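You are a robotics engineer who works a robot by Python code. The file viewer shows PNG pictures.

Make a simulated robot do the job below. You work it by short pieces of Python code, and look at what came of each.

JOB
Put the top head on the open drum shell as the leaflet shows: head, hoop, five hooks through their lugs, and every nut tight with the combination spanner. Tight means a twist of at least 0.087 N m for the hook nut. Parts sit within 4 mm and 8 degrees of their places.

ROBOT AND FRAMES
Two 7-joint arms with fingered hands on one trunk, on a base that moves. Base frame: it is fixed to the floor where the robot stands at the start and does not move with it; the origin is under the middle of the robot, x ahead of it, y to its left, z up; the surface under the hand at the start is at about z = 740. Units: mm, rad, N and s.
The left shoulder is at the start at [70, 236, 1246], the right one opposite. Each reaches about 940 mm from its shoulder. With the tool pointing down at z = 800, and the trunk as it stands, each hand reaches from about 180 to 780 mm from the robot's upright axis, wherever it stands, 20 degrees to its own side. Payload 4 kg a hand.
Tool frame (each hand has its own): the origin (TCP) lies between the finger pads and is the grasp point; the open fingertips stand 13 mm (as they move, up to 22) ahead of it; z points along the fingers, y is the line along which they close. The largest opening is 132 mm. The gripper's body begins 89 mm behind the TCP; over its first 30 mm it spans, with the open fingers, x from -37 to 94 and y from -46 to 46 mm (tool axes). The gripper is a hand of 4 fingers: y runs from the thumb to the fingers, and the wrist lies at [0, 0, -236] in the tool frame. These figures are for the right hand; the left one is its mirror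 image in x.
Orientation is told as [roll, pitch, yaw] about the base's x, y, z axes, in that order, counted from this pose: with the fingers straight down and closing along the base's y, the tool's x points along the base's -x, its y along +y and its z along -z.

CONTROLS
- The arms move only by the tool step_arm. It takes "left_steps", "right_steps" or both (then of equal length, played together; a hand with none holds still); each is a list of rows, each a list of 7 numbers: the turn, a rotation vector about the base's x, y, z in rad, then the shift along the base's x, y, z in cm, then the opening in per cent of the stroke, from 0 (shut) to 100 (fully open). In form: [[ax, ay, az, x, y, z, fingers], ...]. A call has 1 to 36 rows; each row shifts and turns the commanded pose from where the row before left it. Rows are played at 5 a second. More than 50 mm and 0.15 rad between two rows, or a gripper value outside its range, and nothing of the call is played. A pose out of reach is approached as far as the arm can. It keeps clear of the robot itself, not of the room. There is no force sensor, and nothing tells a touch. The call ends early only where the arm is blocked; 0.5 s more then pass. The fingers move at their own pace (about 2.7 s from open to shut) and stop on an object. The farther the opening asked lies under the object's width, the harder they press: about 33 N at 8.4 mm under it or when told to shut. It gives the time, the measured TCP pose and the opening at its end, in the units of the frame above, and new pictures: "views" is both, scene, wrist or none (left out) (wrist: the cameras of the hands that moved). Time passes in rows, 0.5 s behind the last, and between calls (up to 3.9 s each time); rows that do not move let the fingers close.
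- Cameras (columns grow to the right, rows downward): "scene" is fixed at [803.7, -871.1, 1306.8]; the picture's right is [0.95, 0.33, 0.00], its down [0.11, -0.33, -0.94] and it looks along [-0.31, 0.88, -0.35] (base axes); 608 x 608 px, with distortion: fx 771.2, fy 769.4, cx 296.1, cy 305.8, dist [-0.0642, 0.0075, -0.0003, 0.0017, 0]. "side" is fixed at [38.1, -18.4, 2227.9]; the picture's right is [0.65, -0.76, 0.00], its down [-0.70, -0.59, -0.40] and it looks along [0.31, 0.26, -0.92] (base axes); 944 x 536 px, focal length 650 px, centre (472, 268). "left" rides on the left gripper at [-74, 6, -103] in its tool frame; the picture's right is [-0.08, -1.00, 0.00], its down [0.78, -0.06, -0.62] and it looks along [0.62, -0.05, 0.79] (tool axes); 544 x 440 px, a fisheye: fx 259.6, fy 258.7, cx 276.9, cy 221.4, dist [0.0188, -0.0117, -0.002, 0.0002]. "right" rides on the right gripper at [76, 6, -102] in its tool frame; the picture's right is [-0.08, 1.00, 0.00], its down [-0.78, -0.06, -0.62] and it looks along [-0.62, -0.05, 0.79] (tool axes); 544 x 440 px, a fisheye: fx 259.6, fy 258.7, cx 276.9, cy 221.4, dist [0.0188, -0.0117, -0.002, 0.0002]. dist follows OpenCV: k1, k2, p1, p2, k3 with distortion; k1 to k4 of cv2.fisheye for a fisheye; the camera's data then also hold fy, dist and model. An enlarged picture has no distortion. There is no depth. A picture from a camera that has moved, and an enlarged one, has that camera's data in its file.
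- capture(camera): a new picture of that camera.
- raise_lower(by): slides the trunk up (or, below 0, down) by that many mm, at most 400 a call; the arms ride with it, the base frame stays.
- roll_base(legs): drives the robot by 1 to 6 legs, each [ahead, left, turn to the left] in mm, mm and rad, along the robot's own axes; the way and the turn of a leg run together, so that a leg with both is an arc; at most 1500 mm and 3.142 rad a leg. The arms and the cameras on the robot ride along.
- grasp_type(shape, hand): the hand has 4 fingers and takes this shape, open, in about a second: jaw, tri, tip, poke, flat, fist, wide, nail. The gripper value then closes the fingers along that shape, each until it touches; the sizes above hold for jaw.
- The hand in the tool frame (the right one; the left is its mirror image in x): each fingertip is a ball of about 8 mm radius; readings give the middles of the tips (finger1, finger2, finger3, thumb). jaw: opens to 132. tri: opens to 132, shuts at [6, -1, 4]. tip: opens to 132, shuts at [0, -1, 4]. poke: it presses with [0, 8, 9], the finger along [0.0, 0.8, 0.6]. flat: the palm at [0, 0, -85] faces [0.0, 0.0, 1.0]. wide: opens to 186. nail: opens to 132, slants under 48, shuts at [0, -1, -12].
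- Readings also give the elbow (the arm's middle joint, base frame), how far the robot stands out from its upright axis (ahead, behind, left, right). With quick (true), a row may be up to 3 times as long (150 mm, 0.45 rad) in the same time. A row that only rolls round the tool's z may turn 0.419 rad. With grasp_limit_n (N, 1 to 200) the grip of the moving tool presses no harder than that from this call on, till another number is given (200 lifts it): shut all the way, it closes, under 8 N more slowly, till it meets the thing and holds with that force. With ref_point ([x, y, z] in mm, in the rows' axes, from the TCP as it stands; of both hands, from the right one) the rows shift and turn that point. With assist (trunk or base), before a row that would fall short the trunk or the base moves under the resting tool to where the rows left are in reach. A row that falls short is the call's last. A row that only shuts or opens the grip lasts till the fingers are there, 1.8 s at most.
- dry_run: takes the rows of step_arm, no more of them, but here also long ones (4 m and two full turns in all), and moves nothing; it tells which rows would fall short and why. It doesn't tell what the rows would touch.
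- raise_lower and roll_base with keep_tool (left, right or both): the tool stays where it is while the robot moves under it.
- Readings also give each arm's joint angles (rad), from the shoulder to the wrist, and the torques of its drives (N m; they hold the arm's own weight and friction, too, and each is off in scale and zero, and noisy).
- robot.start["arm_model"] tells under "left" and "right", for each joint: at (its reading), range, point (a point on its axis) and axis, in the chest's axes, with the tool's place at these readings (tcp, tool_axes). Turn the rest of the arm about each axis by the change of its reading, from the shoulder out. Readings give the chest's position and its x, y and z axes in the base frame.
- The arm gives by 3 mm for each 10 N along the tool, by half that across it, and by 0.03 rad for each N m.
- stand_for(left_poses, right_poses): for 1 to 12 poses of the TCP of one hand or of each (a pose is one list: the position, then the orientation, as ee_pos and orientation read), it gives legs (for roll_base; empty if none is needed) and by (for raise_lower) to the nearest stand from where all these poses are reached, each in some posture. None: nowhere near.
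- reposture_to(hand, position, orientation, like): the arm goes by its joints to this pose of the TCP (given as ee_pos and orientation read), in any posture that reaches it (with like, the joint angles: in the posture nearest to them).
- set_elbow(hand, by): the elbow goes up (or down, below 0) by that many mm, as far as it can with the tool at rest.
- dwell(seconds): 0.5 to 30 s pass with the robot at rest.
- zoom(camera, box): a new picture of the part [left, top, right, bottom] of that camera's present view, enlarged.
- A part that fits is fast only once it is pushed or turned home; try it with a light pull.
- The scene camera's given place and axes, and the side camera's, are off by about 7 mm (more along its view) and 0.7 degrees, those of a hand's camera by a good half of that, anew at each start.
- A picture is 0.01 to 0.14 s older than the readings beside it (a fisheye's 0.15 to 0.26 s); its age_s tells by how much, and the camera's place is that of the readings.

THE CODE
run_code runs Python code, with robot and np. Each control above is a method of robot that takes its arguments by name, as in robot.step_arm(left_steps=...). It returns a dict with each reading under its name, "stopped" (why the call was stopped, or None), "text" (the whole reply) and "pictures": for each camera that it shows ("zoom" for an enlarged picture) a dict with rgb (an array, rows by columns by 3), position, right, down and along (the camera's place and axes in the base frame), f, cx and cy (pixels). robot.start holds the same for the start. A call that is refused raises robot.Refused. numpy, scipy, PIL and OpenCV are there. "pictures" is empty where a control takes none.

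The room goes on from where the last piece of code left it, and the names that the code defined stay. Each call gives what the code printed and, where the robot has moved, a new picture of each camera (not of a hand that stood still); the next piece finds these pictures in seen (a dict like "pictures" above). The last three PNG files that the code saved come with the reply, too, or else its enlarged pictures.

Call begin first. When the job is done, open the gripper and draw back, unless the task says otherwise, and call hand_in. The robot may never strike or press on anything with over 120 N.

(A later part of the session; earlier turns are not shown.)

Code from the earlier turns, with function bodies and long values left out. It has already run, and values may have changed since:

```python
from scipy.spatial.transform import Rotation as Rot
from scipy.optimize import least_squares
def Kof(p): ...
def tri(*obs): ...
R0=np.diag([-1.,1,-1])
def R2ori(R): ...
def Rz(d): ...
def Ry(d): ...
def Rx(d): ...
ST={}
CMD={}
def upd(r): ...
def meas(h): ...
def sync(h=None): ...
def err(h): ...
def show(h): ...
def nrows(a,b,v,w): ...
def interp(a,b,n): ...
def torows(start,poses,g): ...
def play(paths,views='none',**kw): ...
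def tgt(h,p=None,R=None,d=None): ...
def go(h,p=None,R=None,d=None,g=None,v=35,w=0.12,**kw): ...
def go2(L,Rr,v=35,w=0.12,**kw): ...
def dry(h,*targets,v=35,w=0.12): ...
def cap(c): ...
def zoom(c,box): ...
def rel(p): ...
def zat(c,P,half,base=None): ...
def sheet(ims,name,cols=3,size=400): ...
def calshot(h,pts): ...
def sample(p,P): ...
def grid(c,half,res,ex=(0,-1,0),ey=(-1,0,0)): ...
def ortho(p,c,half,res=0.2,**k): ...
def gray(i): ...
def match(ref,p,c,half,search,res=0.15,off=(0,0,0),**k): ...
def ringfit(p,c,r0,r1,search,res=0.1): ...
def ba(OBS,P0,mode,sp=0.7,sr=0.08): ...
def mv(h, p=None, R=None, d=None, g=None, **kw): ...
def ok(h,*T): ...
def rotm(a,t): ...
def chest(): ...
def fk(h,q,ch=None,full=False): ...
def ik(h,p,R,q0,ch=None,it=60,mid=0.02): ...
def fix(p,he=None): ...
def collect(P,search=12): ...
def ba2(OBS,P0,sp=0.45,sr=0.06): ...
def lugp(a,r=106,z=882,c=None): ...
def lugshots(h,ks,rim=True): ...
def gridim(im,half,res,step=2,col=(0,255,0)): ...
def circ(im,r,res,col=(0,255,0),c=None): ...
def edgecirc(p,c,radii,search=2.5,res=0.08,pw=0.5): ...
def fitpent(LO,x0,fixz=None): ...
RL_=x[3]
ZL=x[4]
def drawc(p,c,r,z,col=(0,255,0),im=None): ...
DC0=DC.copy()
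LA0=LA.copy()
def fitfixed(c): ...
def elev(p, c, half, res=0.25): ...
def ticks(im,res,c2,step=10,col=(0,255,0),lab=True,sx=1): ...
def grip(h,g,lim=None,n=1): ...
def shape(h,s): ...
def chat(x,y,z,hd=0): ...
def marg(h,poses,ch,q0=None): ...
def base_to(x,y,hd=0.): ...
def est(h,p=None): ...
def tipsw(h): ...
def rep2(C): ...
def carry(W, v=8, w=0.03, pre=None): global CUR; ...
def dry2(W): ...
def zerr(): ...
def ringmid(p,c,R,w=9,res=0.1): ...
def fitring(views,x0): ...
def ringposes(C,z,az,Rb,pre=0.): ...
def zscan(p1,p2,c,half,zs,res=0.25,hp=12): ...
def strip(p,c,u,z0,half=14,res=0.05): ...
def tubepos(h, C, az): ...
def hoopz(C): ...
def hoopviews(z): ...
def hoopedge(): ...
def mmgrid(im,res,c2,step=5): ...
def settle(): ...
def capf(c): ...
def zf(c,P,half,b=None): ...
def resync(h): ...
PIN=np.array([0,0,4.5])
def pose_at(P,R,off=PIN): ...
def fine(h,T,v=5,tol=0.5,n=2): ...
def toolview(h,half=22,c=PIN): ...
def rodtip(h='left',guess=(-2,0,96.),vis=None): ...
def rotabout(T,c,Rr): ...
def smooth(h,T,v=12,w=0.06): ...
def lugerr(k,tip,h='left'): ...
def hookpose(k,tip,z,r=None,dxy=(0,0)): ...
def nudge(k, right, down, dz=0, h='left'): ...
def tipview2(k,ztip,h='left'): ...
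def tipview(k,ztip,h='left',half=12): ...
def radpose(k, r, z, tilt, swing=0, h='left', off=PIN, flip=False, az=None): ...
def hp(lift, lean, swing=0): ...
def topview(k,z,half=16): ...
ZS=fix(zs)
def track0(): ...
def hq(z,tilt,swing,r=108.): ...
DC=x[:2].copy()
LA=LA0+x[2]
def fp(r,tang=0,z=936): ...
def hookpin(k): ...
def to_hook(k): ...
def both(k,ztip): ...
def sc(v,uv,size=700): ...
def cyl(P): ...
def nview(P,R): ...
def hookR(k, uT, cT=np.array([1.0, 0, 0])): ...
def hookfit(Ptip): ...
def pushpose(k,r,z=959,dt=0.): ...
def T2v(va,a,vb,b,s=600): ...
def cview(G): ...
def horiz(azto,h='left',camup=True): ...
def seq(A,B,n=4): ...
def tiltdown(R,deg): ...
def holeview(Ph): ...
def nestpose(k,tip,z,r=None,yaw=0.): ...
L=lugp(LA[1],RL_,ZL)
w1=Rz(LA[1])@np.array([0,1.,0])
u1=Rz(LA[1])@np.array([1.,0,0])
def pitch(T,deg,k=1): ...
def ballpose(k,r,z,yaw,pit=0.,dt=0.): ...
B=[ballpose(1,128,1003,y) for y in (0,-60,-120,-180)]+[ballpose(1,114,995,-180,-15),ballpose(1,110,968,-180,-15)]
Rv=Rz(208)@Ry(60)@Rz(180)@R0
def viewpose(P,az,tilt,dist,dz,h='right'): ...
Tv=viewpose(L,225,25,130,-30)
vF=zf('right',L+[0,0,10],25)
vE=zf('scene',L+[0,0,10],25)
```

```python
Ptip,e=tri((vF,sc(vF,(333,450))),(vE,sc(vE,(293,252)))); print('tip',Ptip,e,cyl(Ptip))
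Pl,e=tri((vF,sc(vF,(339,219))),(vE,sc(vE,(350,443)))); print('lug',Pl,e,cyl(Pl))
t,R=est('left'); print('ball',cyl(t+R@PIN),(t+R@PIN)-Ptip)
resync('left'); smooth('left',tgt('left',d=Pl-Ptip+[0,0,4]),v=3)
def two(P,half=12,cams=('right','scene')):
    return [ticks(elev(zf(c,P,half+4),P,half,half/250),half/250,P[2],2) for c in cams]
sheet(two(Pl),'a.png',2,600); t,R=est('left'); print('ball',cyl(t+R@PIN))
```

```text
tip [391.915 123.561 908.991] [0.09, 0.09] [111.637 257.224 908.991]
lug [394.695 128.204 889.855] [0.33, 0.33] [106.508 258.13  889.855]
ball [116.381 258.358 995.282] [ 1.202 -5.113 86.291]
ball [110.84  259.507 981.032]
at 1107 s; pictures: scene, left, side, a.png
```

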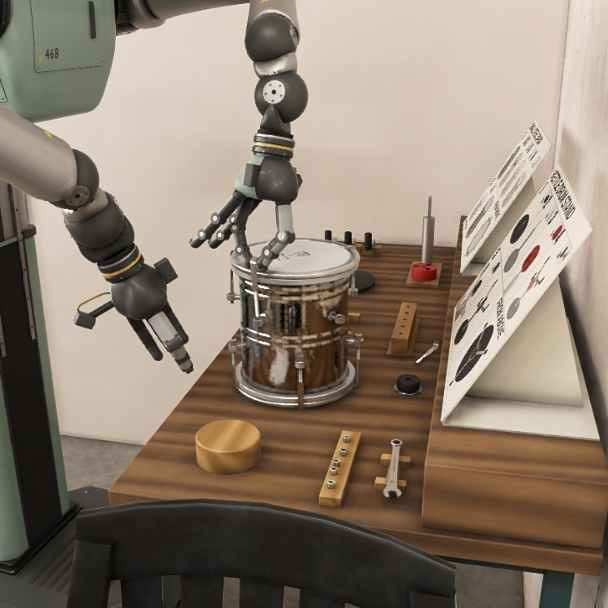

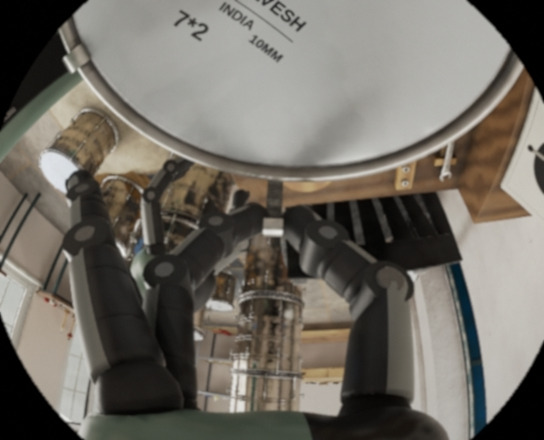

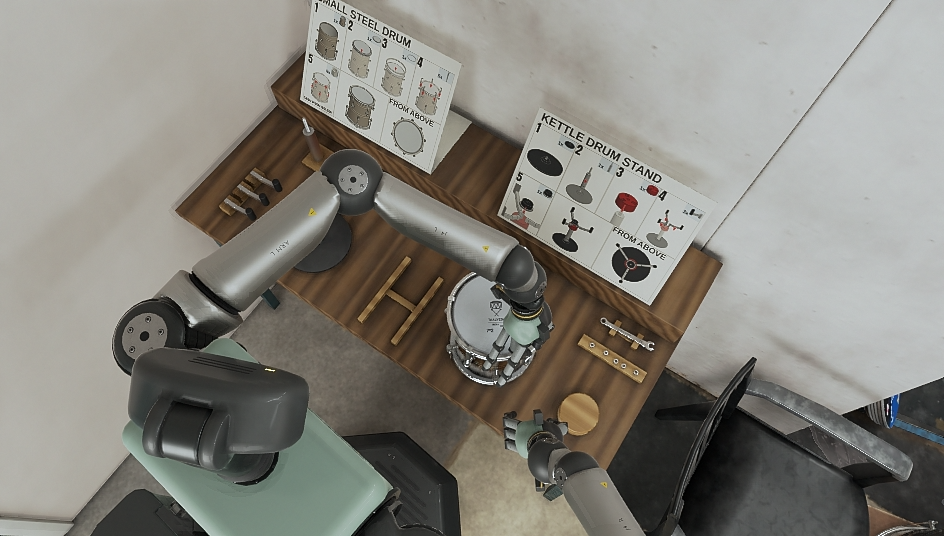

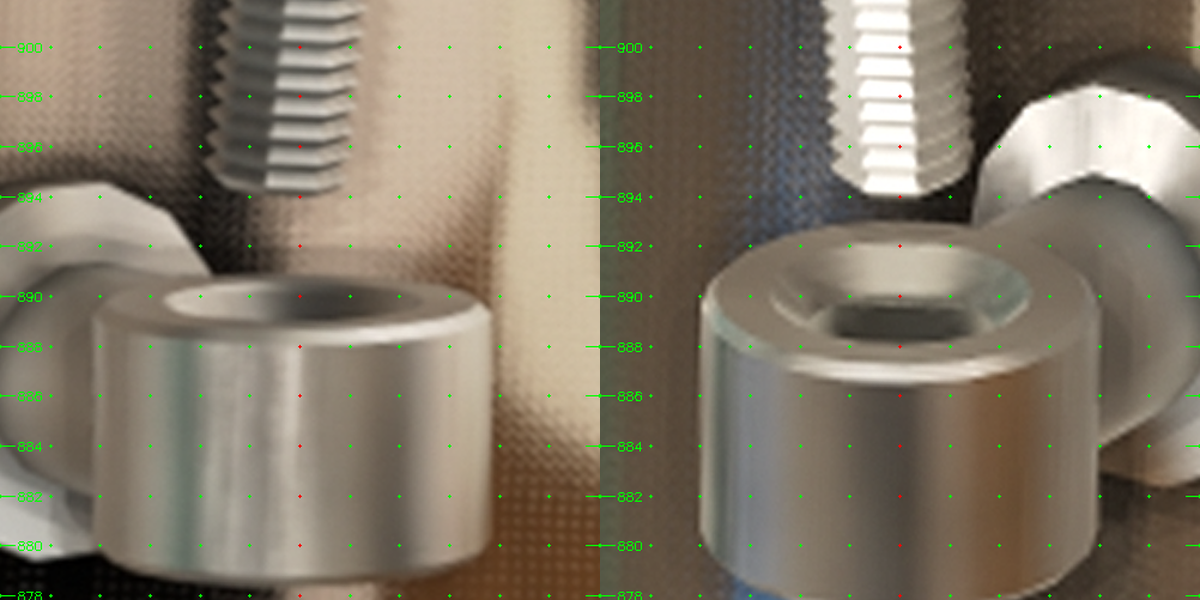

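```python
def camright(c,P):
    d=np.array(P,float)-capf(c)['position']; d[2]=0; d/=np.linalg.norm(d); return np.array([d[1],-d[0],0])
e1=camright('right',Pl); e2=camright('scene',Pl)
d=np.linalg.solve(np.array([e1[:2],e2[:2]]),[0.6,0.0]); print(d)
go('left',d=[*d,-3],v=1.2); go('left',d=[0,0,-9],v=1.5)
i1=two(Pl,14)
go('left',d=-u1*2.4-w1*2.0,v=1); settle(); t,R=est('left'); print('ball',cyl(t+R@PIN))
c1=lugp(LA[1],106,968)
i2=[zf('scene',c1,25),toolview('left',25)]
sheet(i1+i2,'a.png',4,480)
```

```text
[ 0.246 -0.592]
ball [109.23  258.763 968.632]
at 1112 s; pictures: scene, left, side, a.png
```

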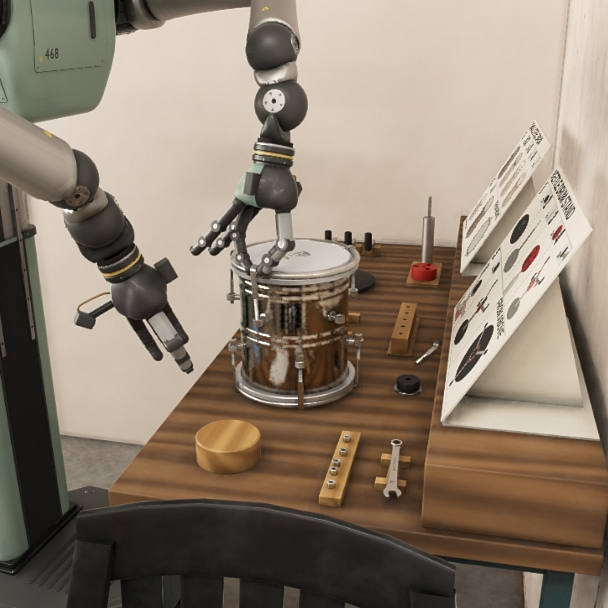

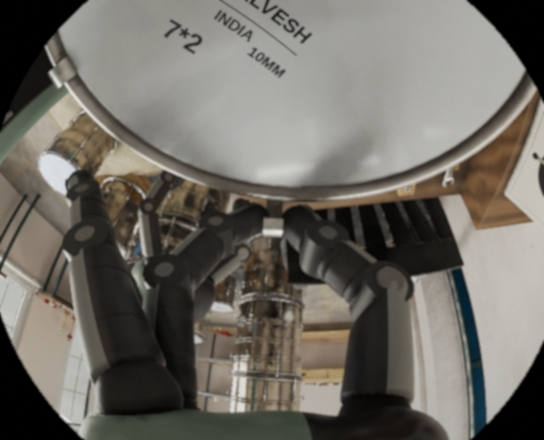

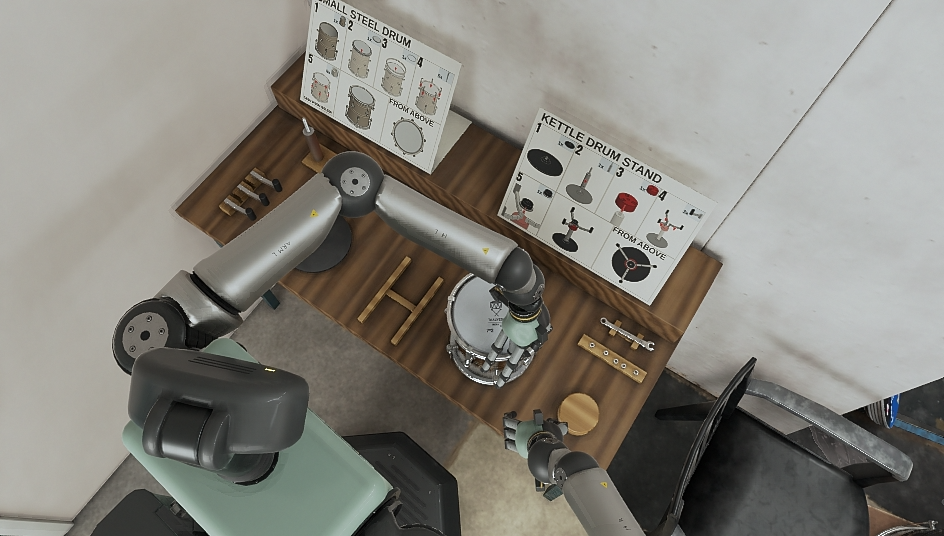

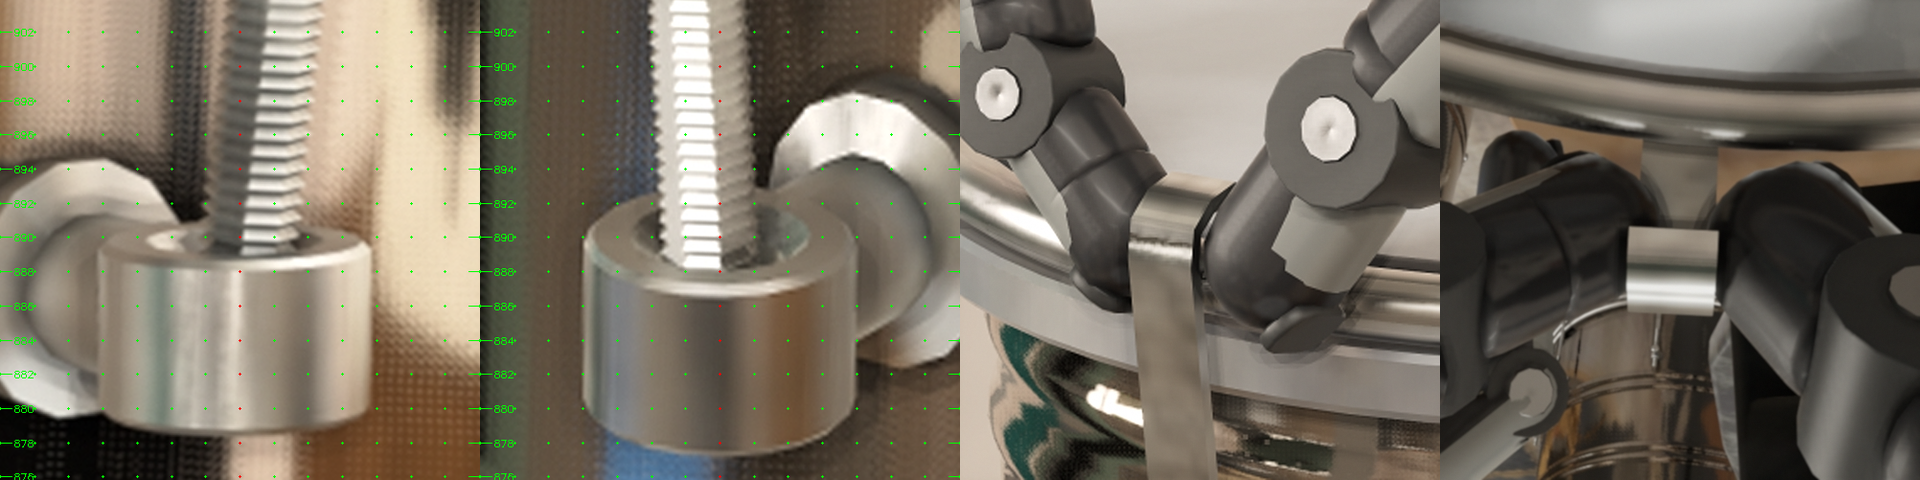

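```python
go('left',d=-u1*1.8+[0,0,1.2],v=1); settle(); t,R=est('left'); print('ball',cyl(t+R@PIN))
i0=two(Pl,14)
grip('left',11,n=2)
i2=[zf('scene',c1,25),toolview('left',25)]; i1=two(Pl,14)
sheet(i0+i1+i2,'a.png',3,480)
```

```text
ball [106.837 258.518 969.832]
at 1115 s; pictures: scene, left, side, a.png
```

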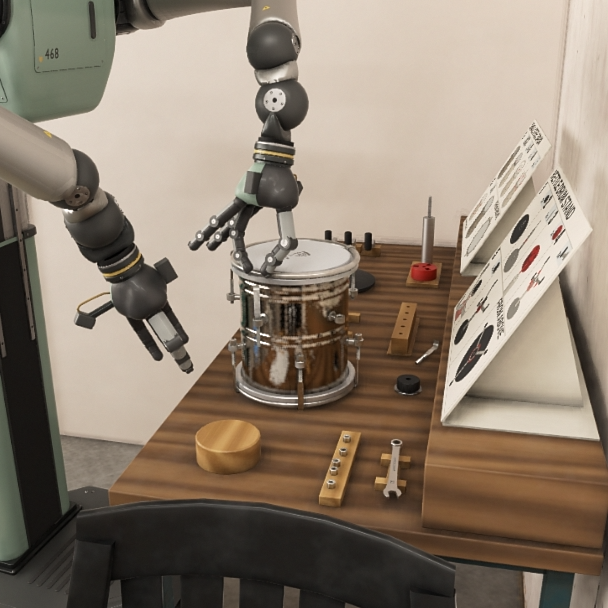

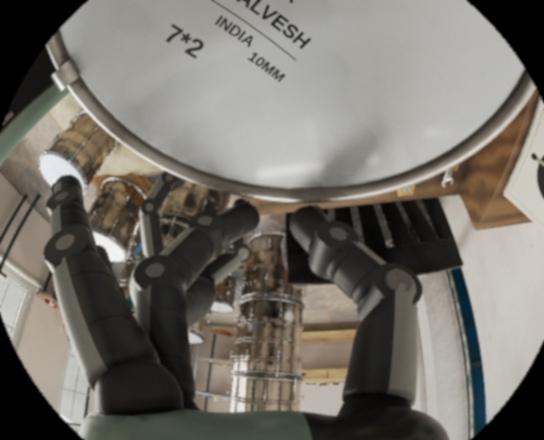

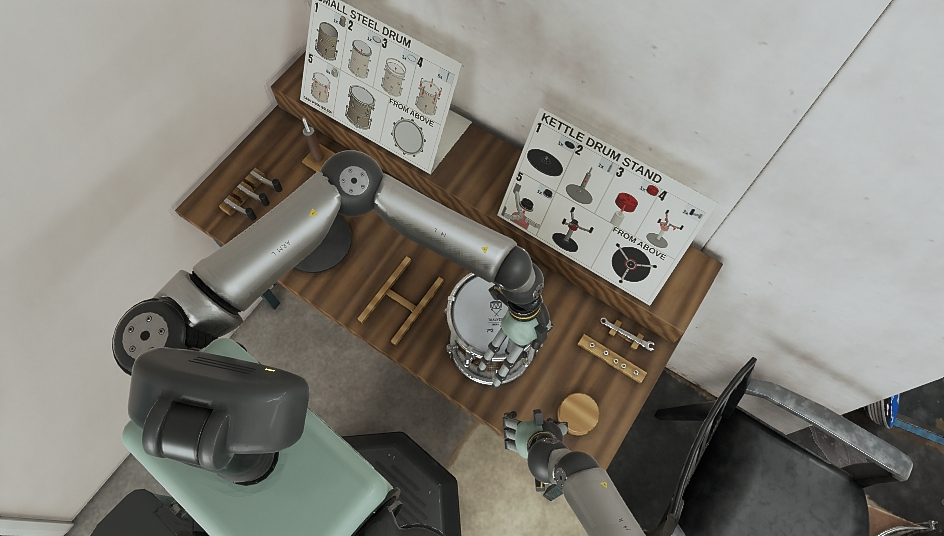

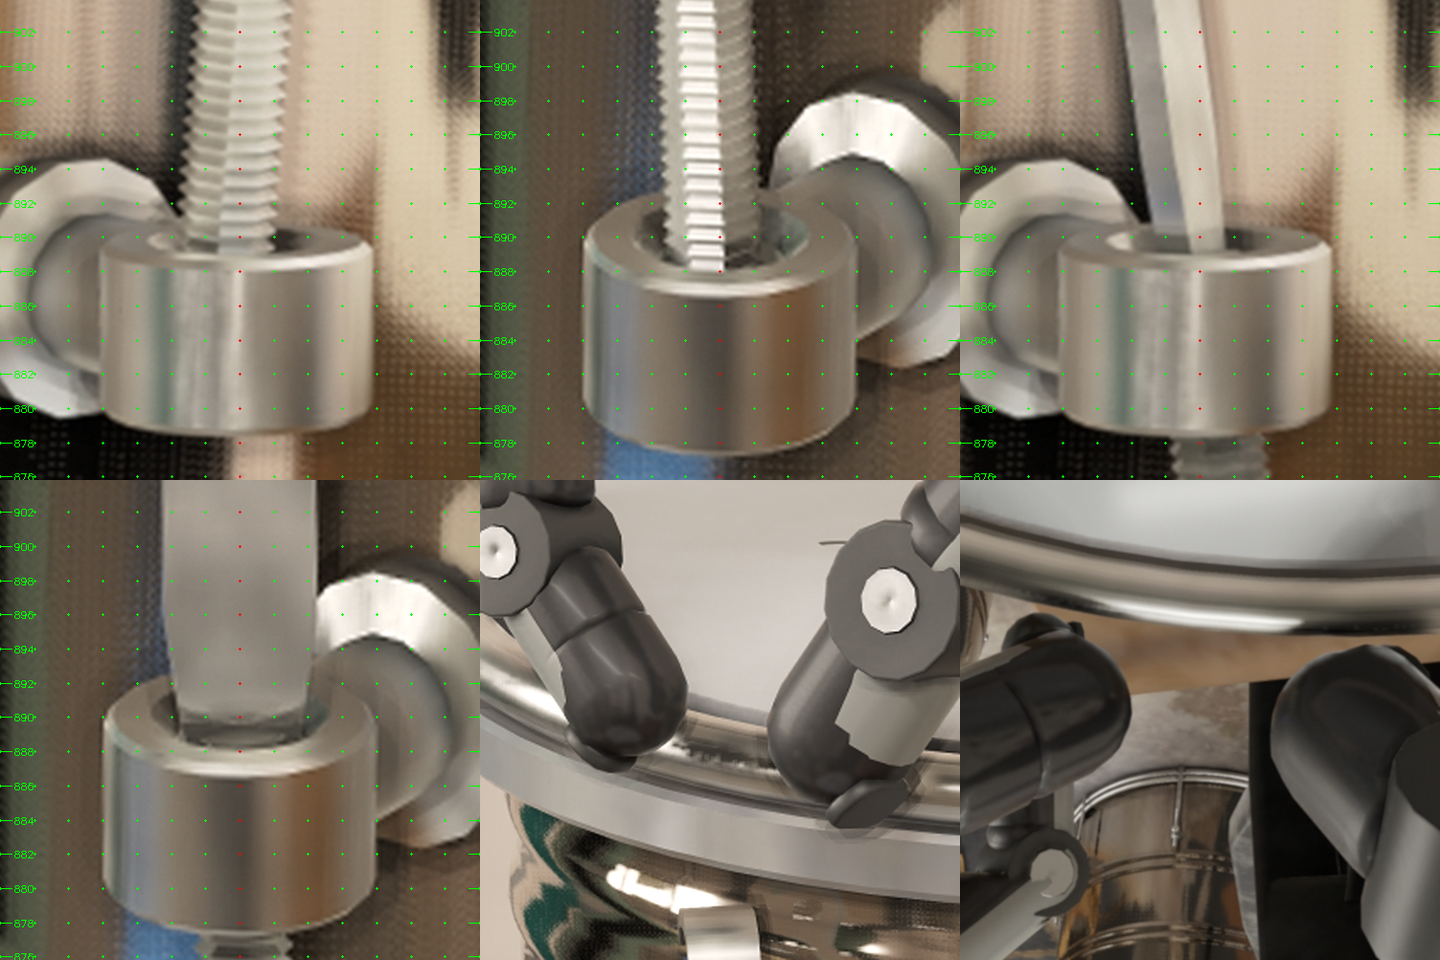

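```python
go('left',d=u1*5+[0,0,40],v=10); go('left',[420,400,1100],Rz(78)@R0,v=40)
vE=zf('scene',L+[0,0,0],55); vF=zf('right',L+[0,0,0],55); vS=zf('side',L+[0,0,20],45)
sheet([vE,vF,vS],'a.png',3,600)
for tl in (45,55):
    S=[radpose(1,140,865,tl,10,'right')]+[radpose(1,RL_,862,tl,s,'right') for s in (10,-20,10,40)]
    print(tl,ok('right',*S),round(float(marg('right',S,chat(-113,250,1349),ST['right_joint angles'])),2))
```

```text
45 True 0.44
55 True 0.46
at 1120 s; pictures: scene, left, side, a.png
```

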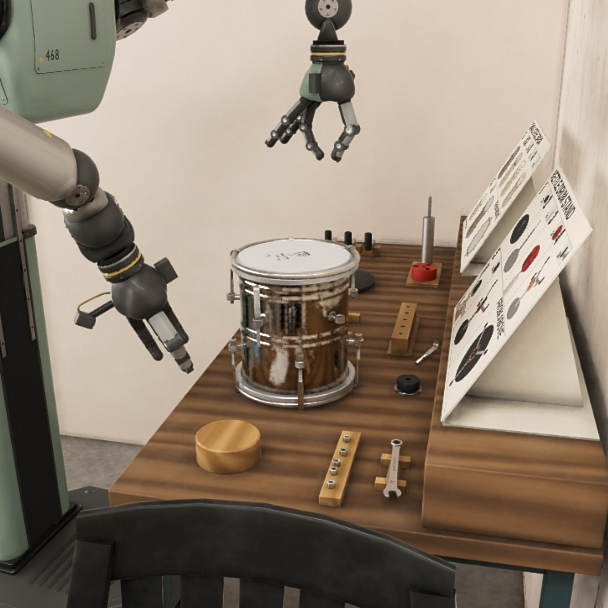

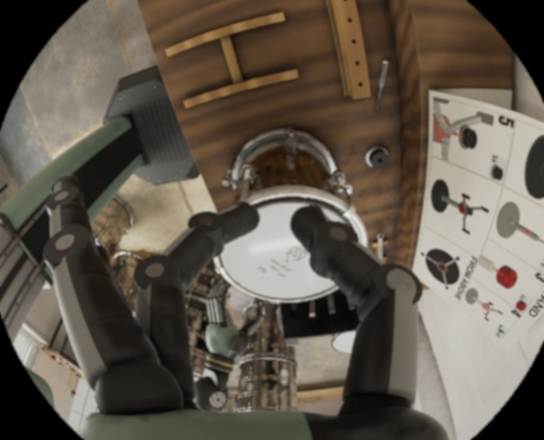

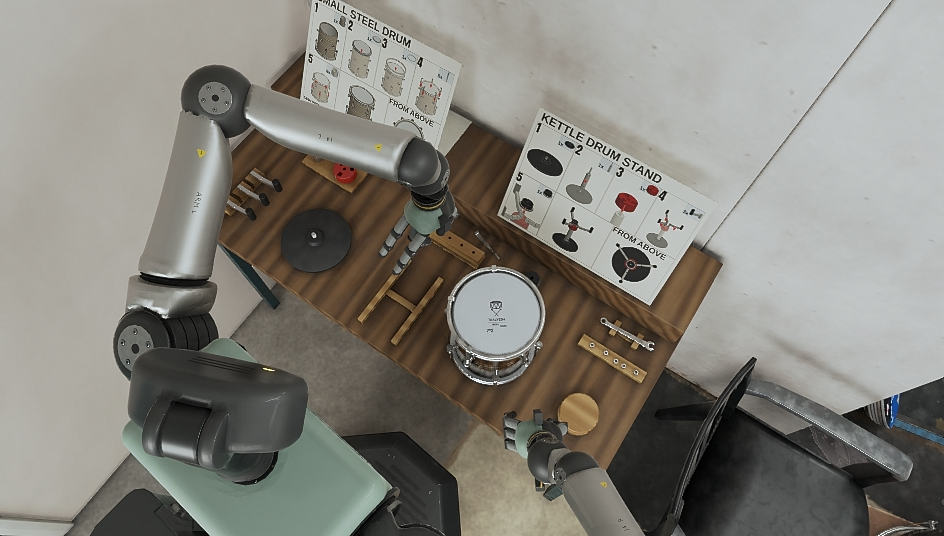

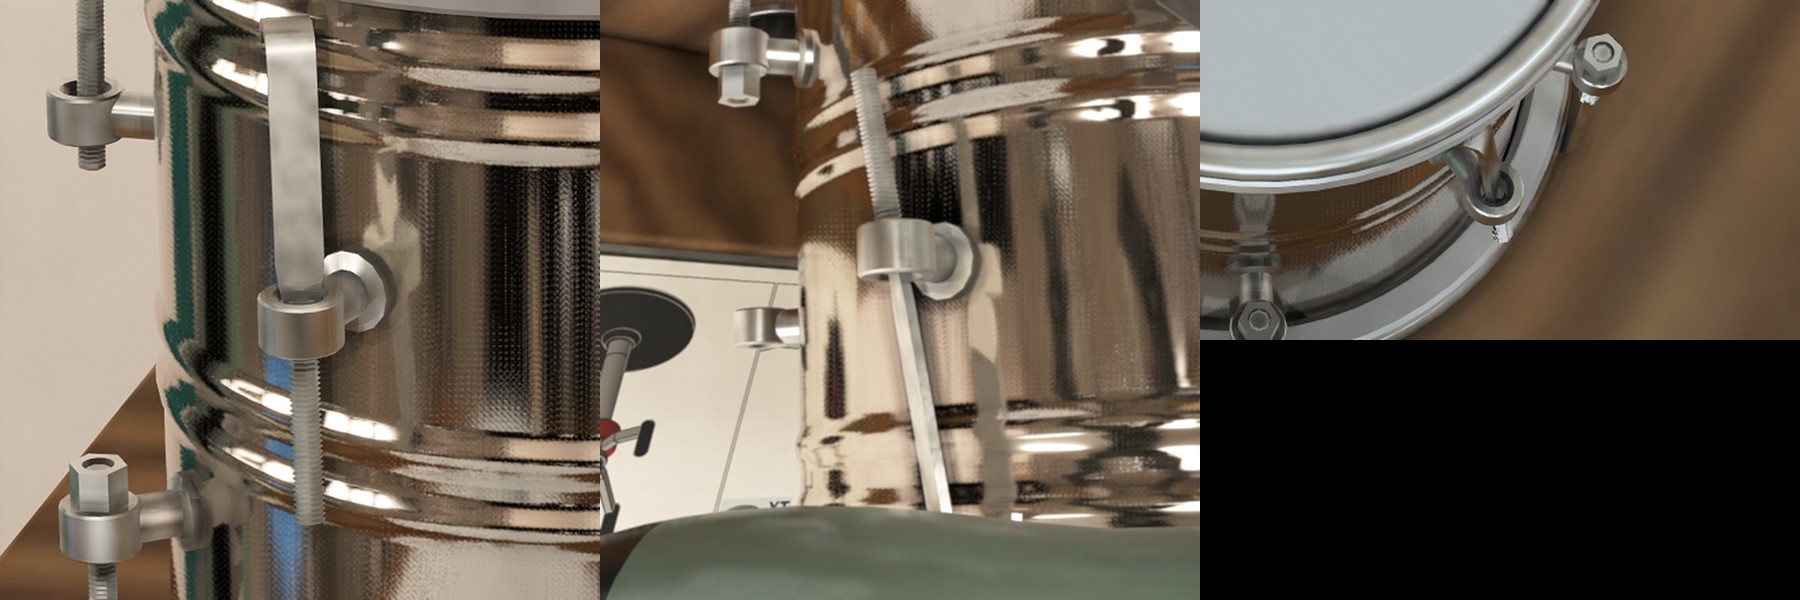

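```python
Ptip,e=tri((vF,sc(vF,(263,72),600)),(vE,sc(vE,(311,520),600))); print('tip',Ptip,e,cyl(Ptip))
Lc=lugp(LA[1],RL_,883); Pr=Lc+(Ptip-Lc)*(883-863)/(883-Ptip[2]); print(Pr)
shape('right','tip'); grip('right',14,n=2)
def rodpose(P,k,swing,tilt=50,h='right',off=np.array([0,-0.6,4.5])):
    R=radpose(k,RL_,860,tilt,swing,h)[1]; return pose_at(P,R,off)
T=rodpose(Pr,1,-15); back=T[1][:,2].copy(); back[2]=0; back/=np.linalg.norm(back)
mv('right',T[0]-back*50,T[1]); resync('right'); print(fine('right',(T[0]-back*14,T[1]),v=8))
va=zf('right',Pr,30); vb=zf('scene',Pr,45)
print(fine('right',T,v=4))
vc=zf('right',Pr,30); vd=zf('scene',Pr,45)
sheet([va,vb,vc,vd],'a.png',2,600)
```

```text
tip [397.248 123.895 847.094] [0.05, 0.05] [110.252 259.889 847.094]
[396.033 125.734 863.   ]
[ 0.973  0.148 -0.043]
[-0.258 -0.36  -0.812]
at 1134 s; pictures: scene, right, side, a.png
```

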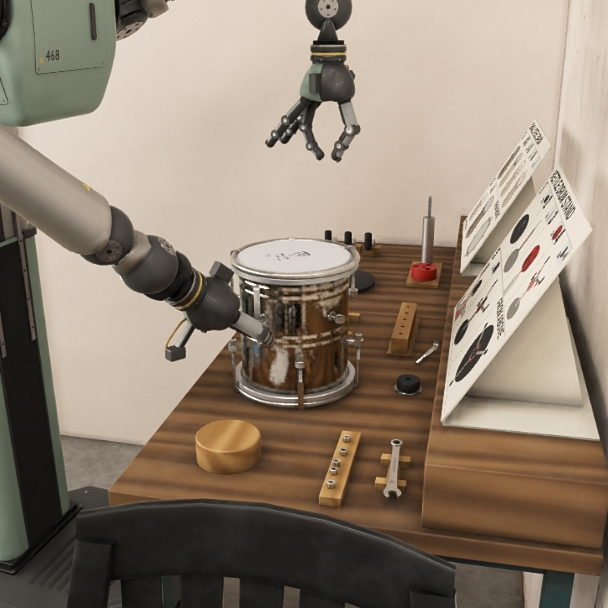

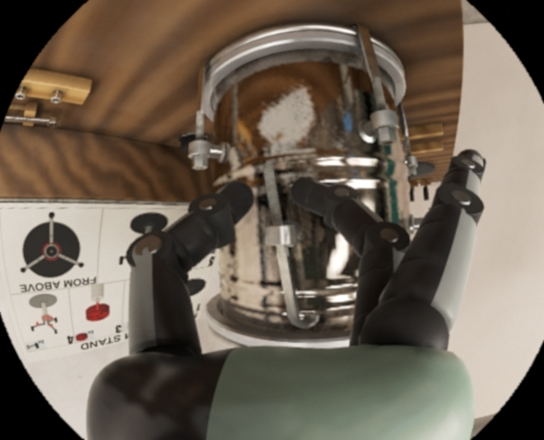

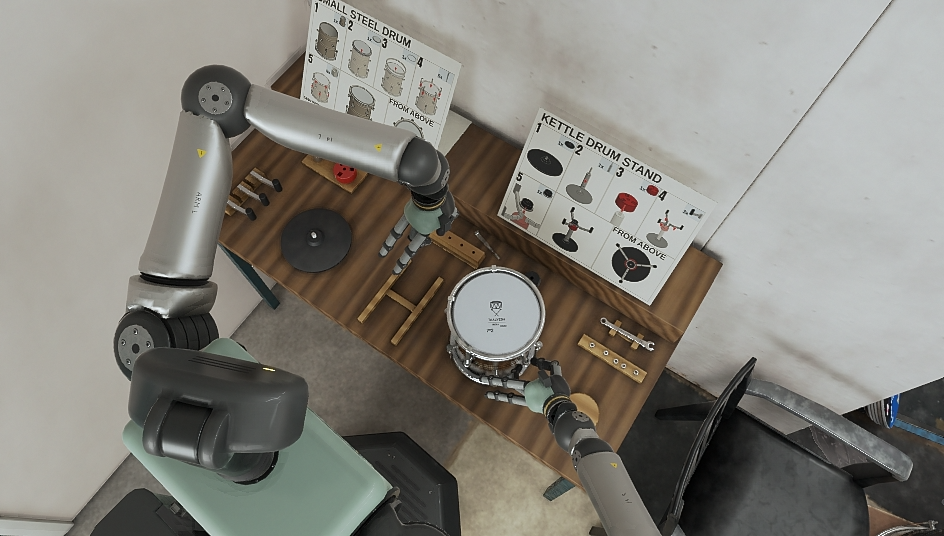

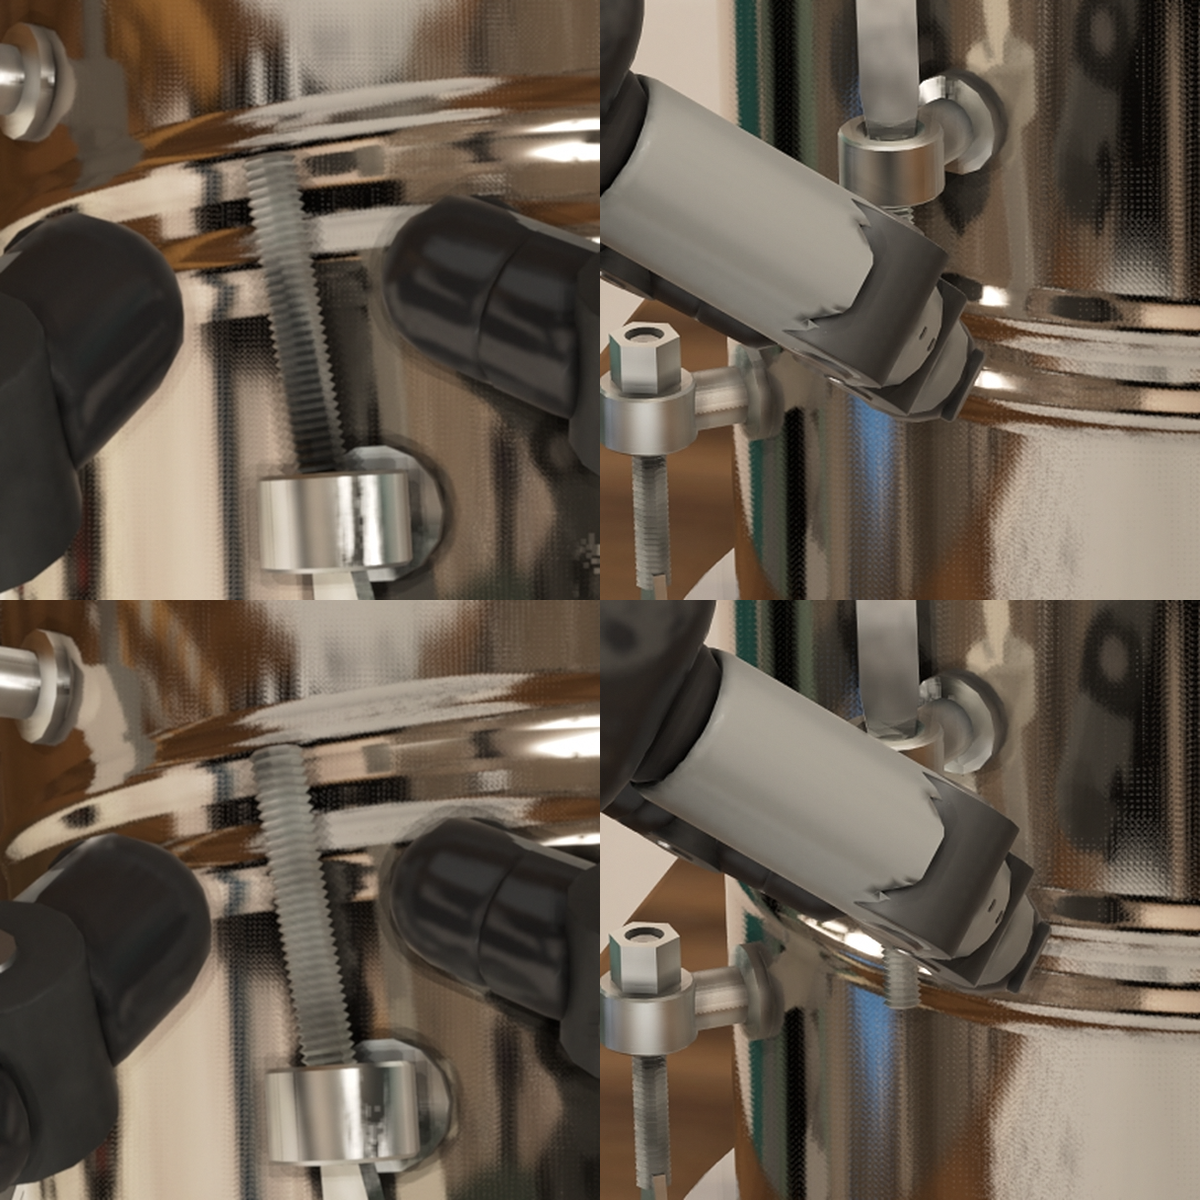

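```python
P0=lugp(LA[1],RL_+0.5,863)
grip('right',0,lim=3,n=2); print(ST['right_grip_width'])
go('right',*rodpose(P0,1,-15),v=1.5); smooth('right',rodpose(P0,1,35),w=0.1); print(ST['right_grip_width'])
va=zf('right',L+[0,0,10],50)
grip('right',14,n=1); go('right',*rodpose(P0,1,-15),w=0.14)
vb=zf('right',L+[0,0,10],50); vS=zf('scene',L+[0,0,20],45)
sheet([va,vb,vS],'a.png',3,600)
```

```text
0.3
0.2
at 1144 s; pictures: scene, side, a.png
```

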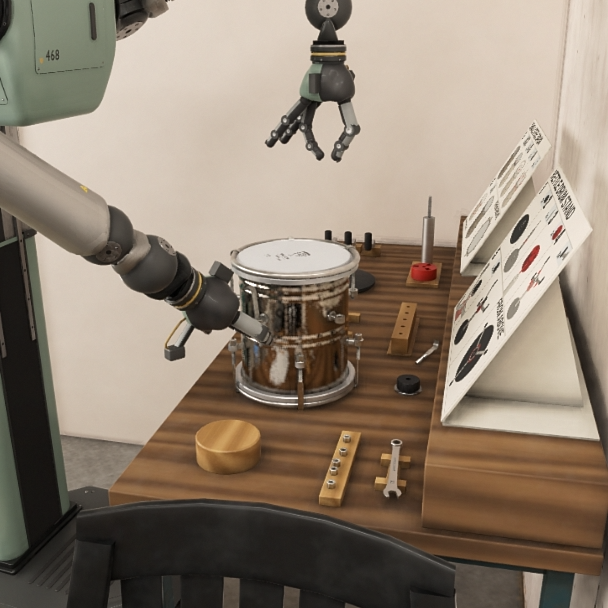

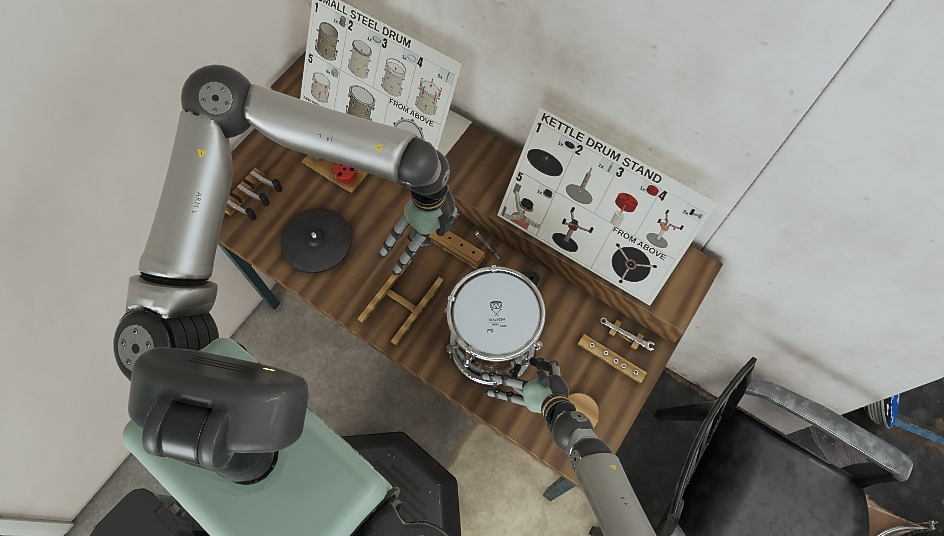

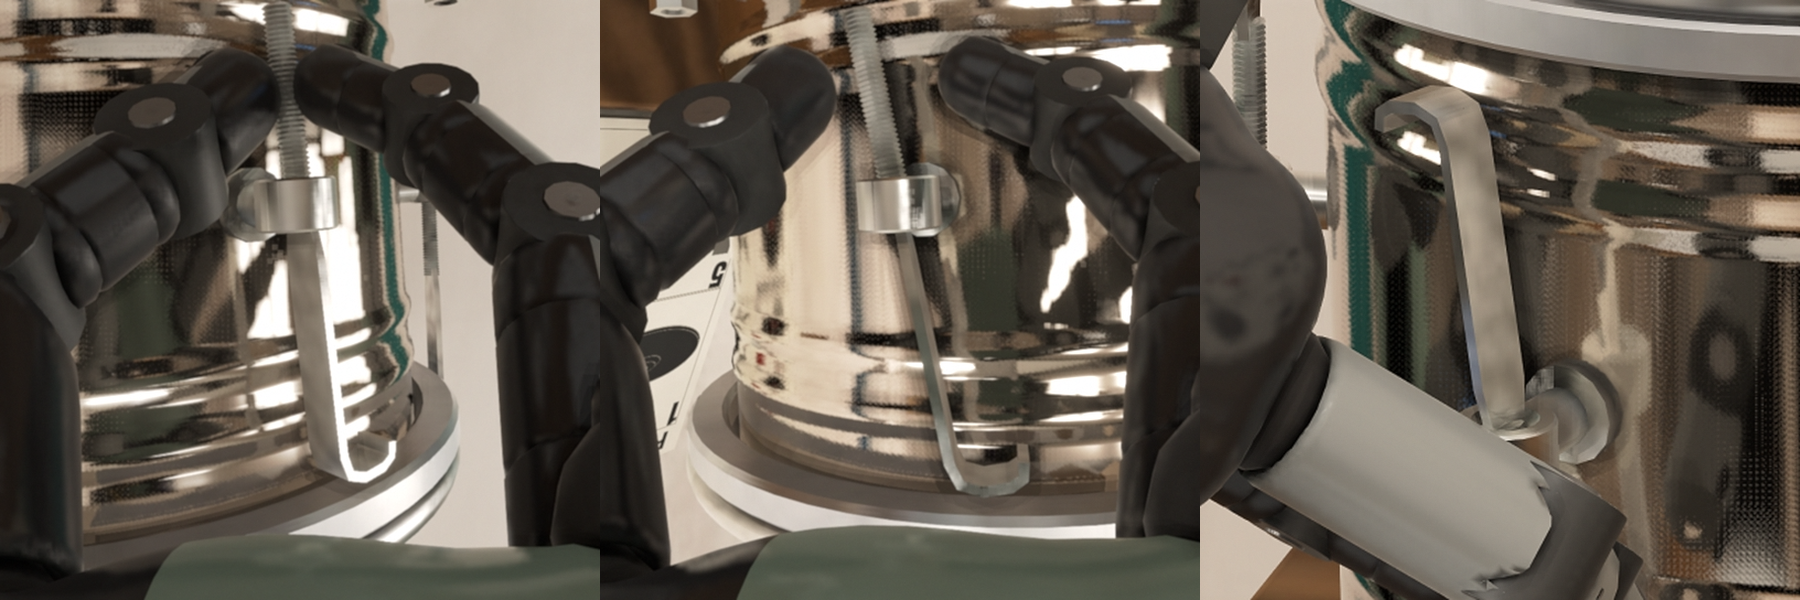

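```python
for caz,s1 in ((162,35),(212,31)):
    Pq=lugp(LA[1],RL_,863)-3.0*(Rz(caz)@np.array([1.,0,0]))
    go('right',*rodpose(Pq,1,-15),v=2); grip('right',0,lim=3,n=2)
    Pc=lugp(LA[1],RL_,863)
    go('right',*rodpose(Pc,1,-15),v=1.5); smooth('right',rodpose(Pc,1,s1),w=0.1); print(ST['right_grip_width'])
    grip('right',14,n=1)
    if s1==35: go('right',*rodpose(Pc,1,-15),w=0.14)
T=CMD['right']; back=T[1][:,2].copy(); back[2]=0; back/=np.linalg.norm(back)
go('right',d=-back*60,v=15)
Tv=viewpose(L,215,25,140,-10); print(ok('right',Tv)); go('right',*Tv,g=30)
vF=zf('right',L+[0,0,25],45); vE=zf('scene',L+[0,0,25],45); vS=zf('side',L+[0,0,40],30)
sheet([vF,vE,vS],'a.png',3,600)
```

```text
2.9
0.2
True
at 1166 s; pictures: scene, right, side, a.png
```

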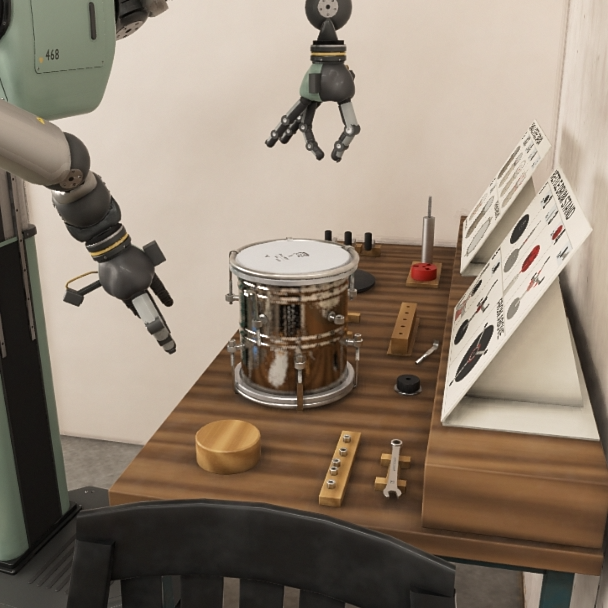

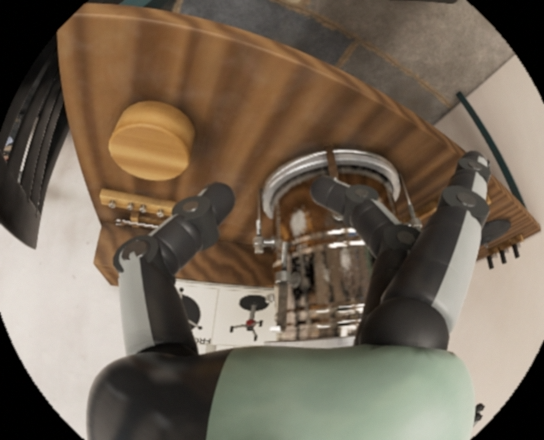

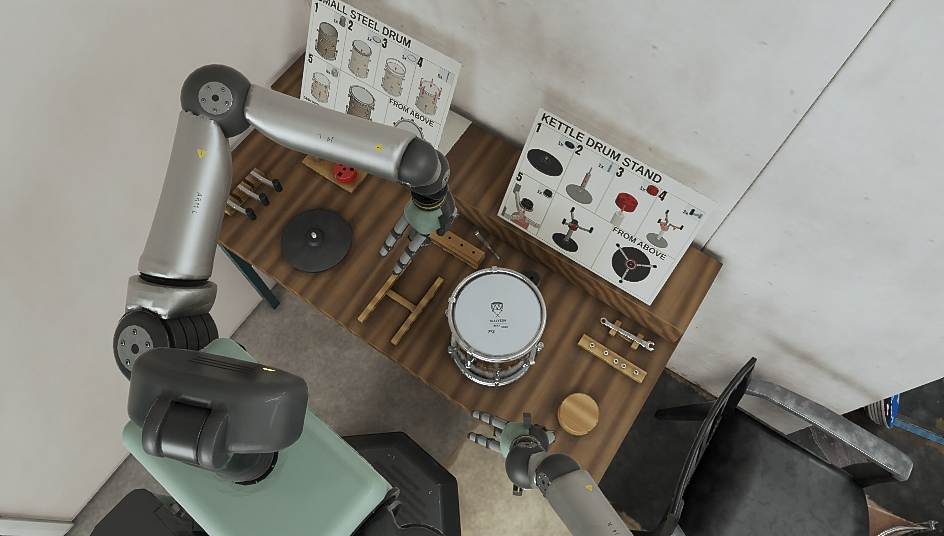

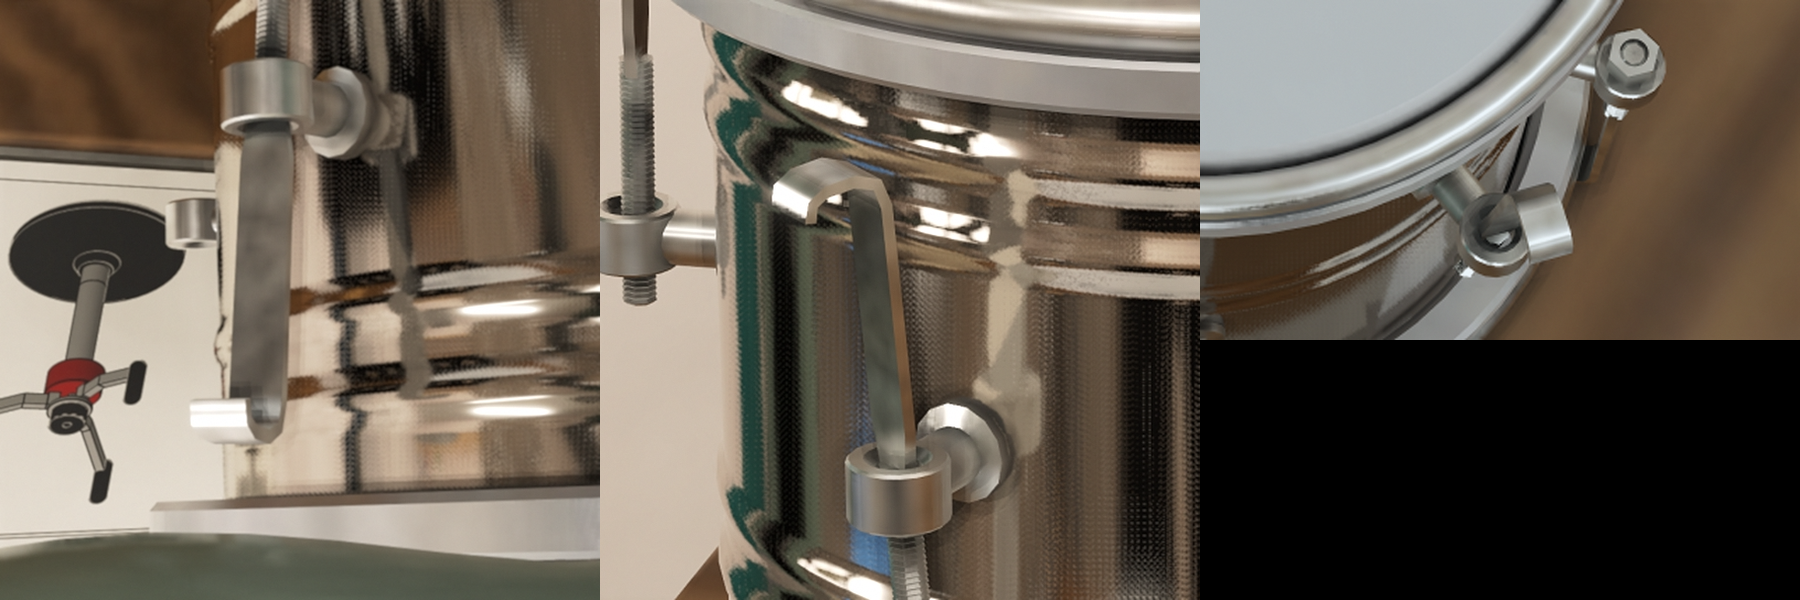

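```python
x=track0()
Pl,e=tri((vF,sc(vF,(264,124),600)),(vE,sc(vE,(298,458),600))); print('lug1',Pl,e)
Pa,e=tri((vF,sc(vF,(191,400),600)),(vE,sc(vE,(208,223),600))); print('lip corner a',Pa,e)
Pb,e=tri((vF,sc(vF,(246,401),600)),(vE,sc(vE,(173,207),600))); print('lip corner b',Pb,e)
print(np.degrees(np.arctan2(*(Pa-Pb)[[1,0]])))
```

```text
150 [-0.674 -6.     0.   ] 0.53
222 [ 1.383 -6.     0.   ] 0.52
294 [ 1.146 -5.805  0.   ] 0.93
258 [ 1.005 -6.     0.   ] 0.33
186 [-0.134 -6.     0.   ] 0.38
[ 2.081 -5.395 -0.549] 5.311032111876557e-07
lug1 [395.067 124.352 889.692] [0.31, 0.31]
lip corner a [389.662 105.911 933.192] [0.11, 0.11]
lip corner b [382.09  110.699 933.546] [0.16, 0.16]
-32.310906480902986
at 1166 s; pictures: 2402_zoom.png
```

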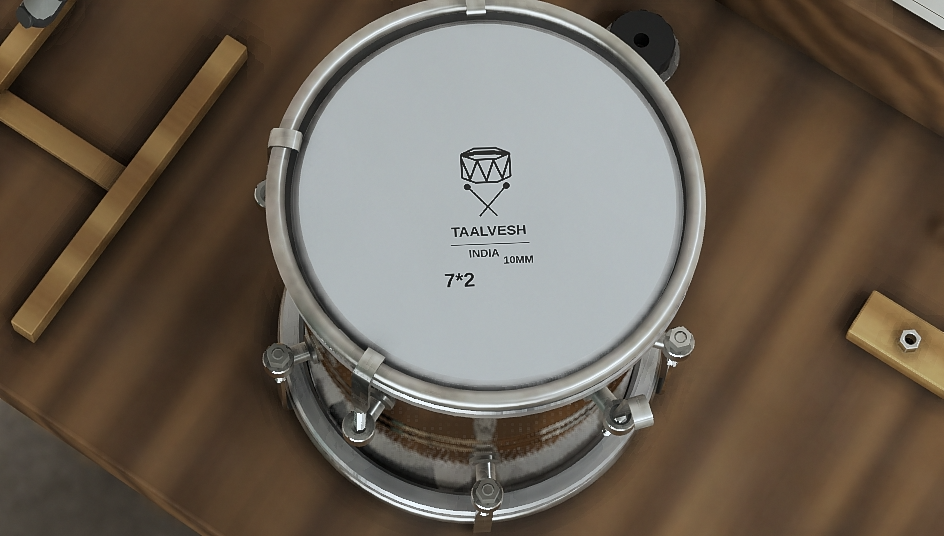

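```python
DP=np.array([416.5,228.5,0.2])
def track(verbose=True,search=5):
    global DC,LA,DP
    v=zf('side',[*DC,850],135); A=[];B=[];S=[]
    for a,z in[(LA0[0]-36,835),(LA0[0]+36,835),(LA0[1]+36,835)]:
        P=lugp(a,RL_,z,DC0); Q=lugp(a+DP[2],RL_,z,DP[:2]); q,s=match(ZS,v,P,6.5,search,off=Q-P); S.append(round(float(s),2))
        if s>0.7: A.append(P[:2]-DC0);B.append(q[:2])
    A=np.array(A);B=np.array(B)
    if len(A)<2: print('track failed',S); return None
    s=least_squares(lambda x:(A@Rz(x[2])[:2,:2].T+x[:2]-B).ravel(),DP); d=s.x-DP; DP=s.x; DC=DP[:2].copy(); LA=LA0+DP[2]
    if verbose: print('drum',DP,'change',d,'res',round(np.abs(s.fun).max(),2),S)
    return d
track(); print(lugp(LA[1],RL_,ZL),Pl)
```

```text
drum [416.299 228.929   0.451] change [-0.201  0.429  0.251] res 0.03 [0.55, 0.85, 0.92]
[394.843 124.406 889.131] [395.067 124.352 889.692]
at 1166 s; pictures: 2404_zoom.png
```

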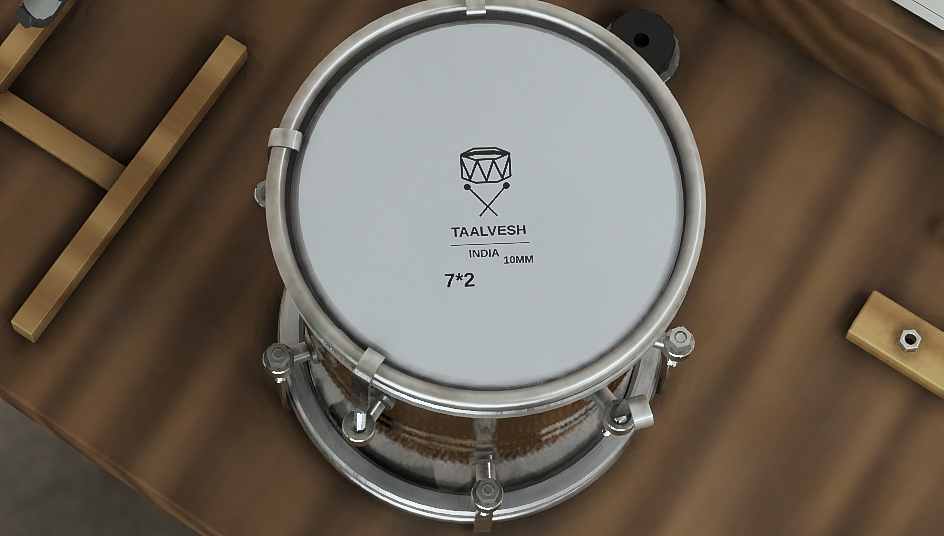

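```python
L=lugp(LA[1],RL_,ZL); u1=Rz(LA[1])@np.array([1.,0,0]); w1=Rz(LA[1])@np.array([0,1.,0])
APx=np.array([389.8,114.5,938.4]); RA=Rz(249)@R0@Rx(-2.5)
shape('left','nail'); grip('left',14,n=1)
print(ok('left',([400,250,1080],Rz(165)@R0),([385,100,1040],RA),(APx+[0,0,-6.7],RA)))
go('left',[400,250,1080],Rz(165)@R0,v=40,w=0.14); go('left',[385,100,1040],RA,v=40,w=0.14); go('left',APx+[0,0,40],RA,v=20); resync('left')
print(fine('left',(APx+[0,0,11],RA),v=8))
v=zf('left',APx,22); im=ticks(ortho(v,APx,14,0.07,ex=-RA[:,1],ey=RA[:,0]),0.07,0,2,lab=False)
sheet([im]+two(APx+[0,0,6],20),'a.png',3,560)
```

```text
True
[0.599 0.922 0.335]
at 1182 s; pictures: scene, left, side, a.png
```

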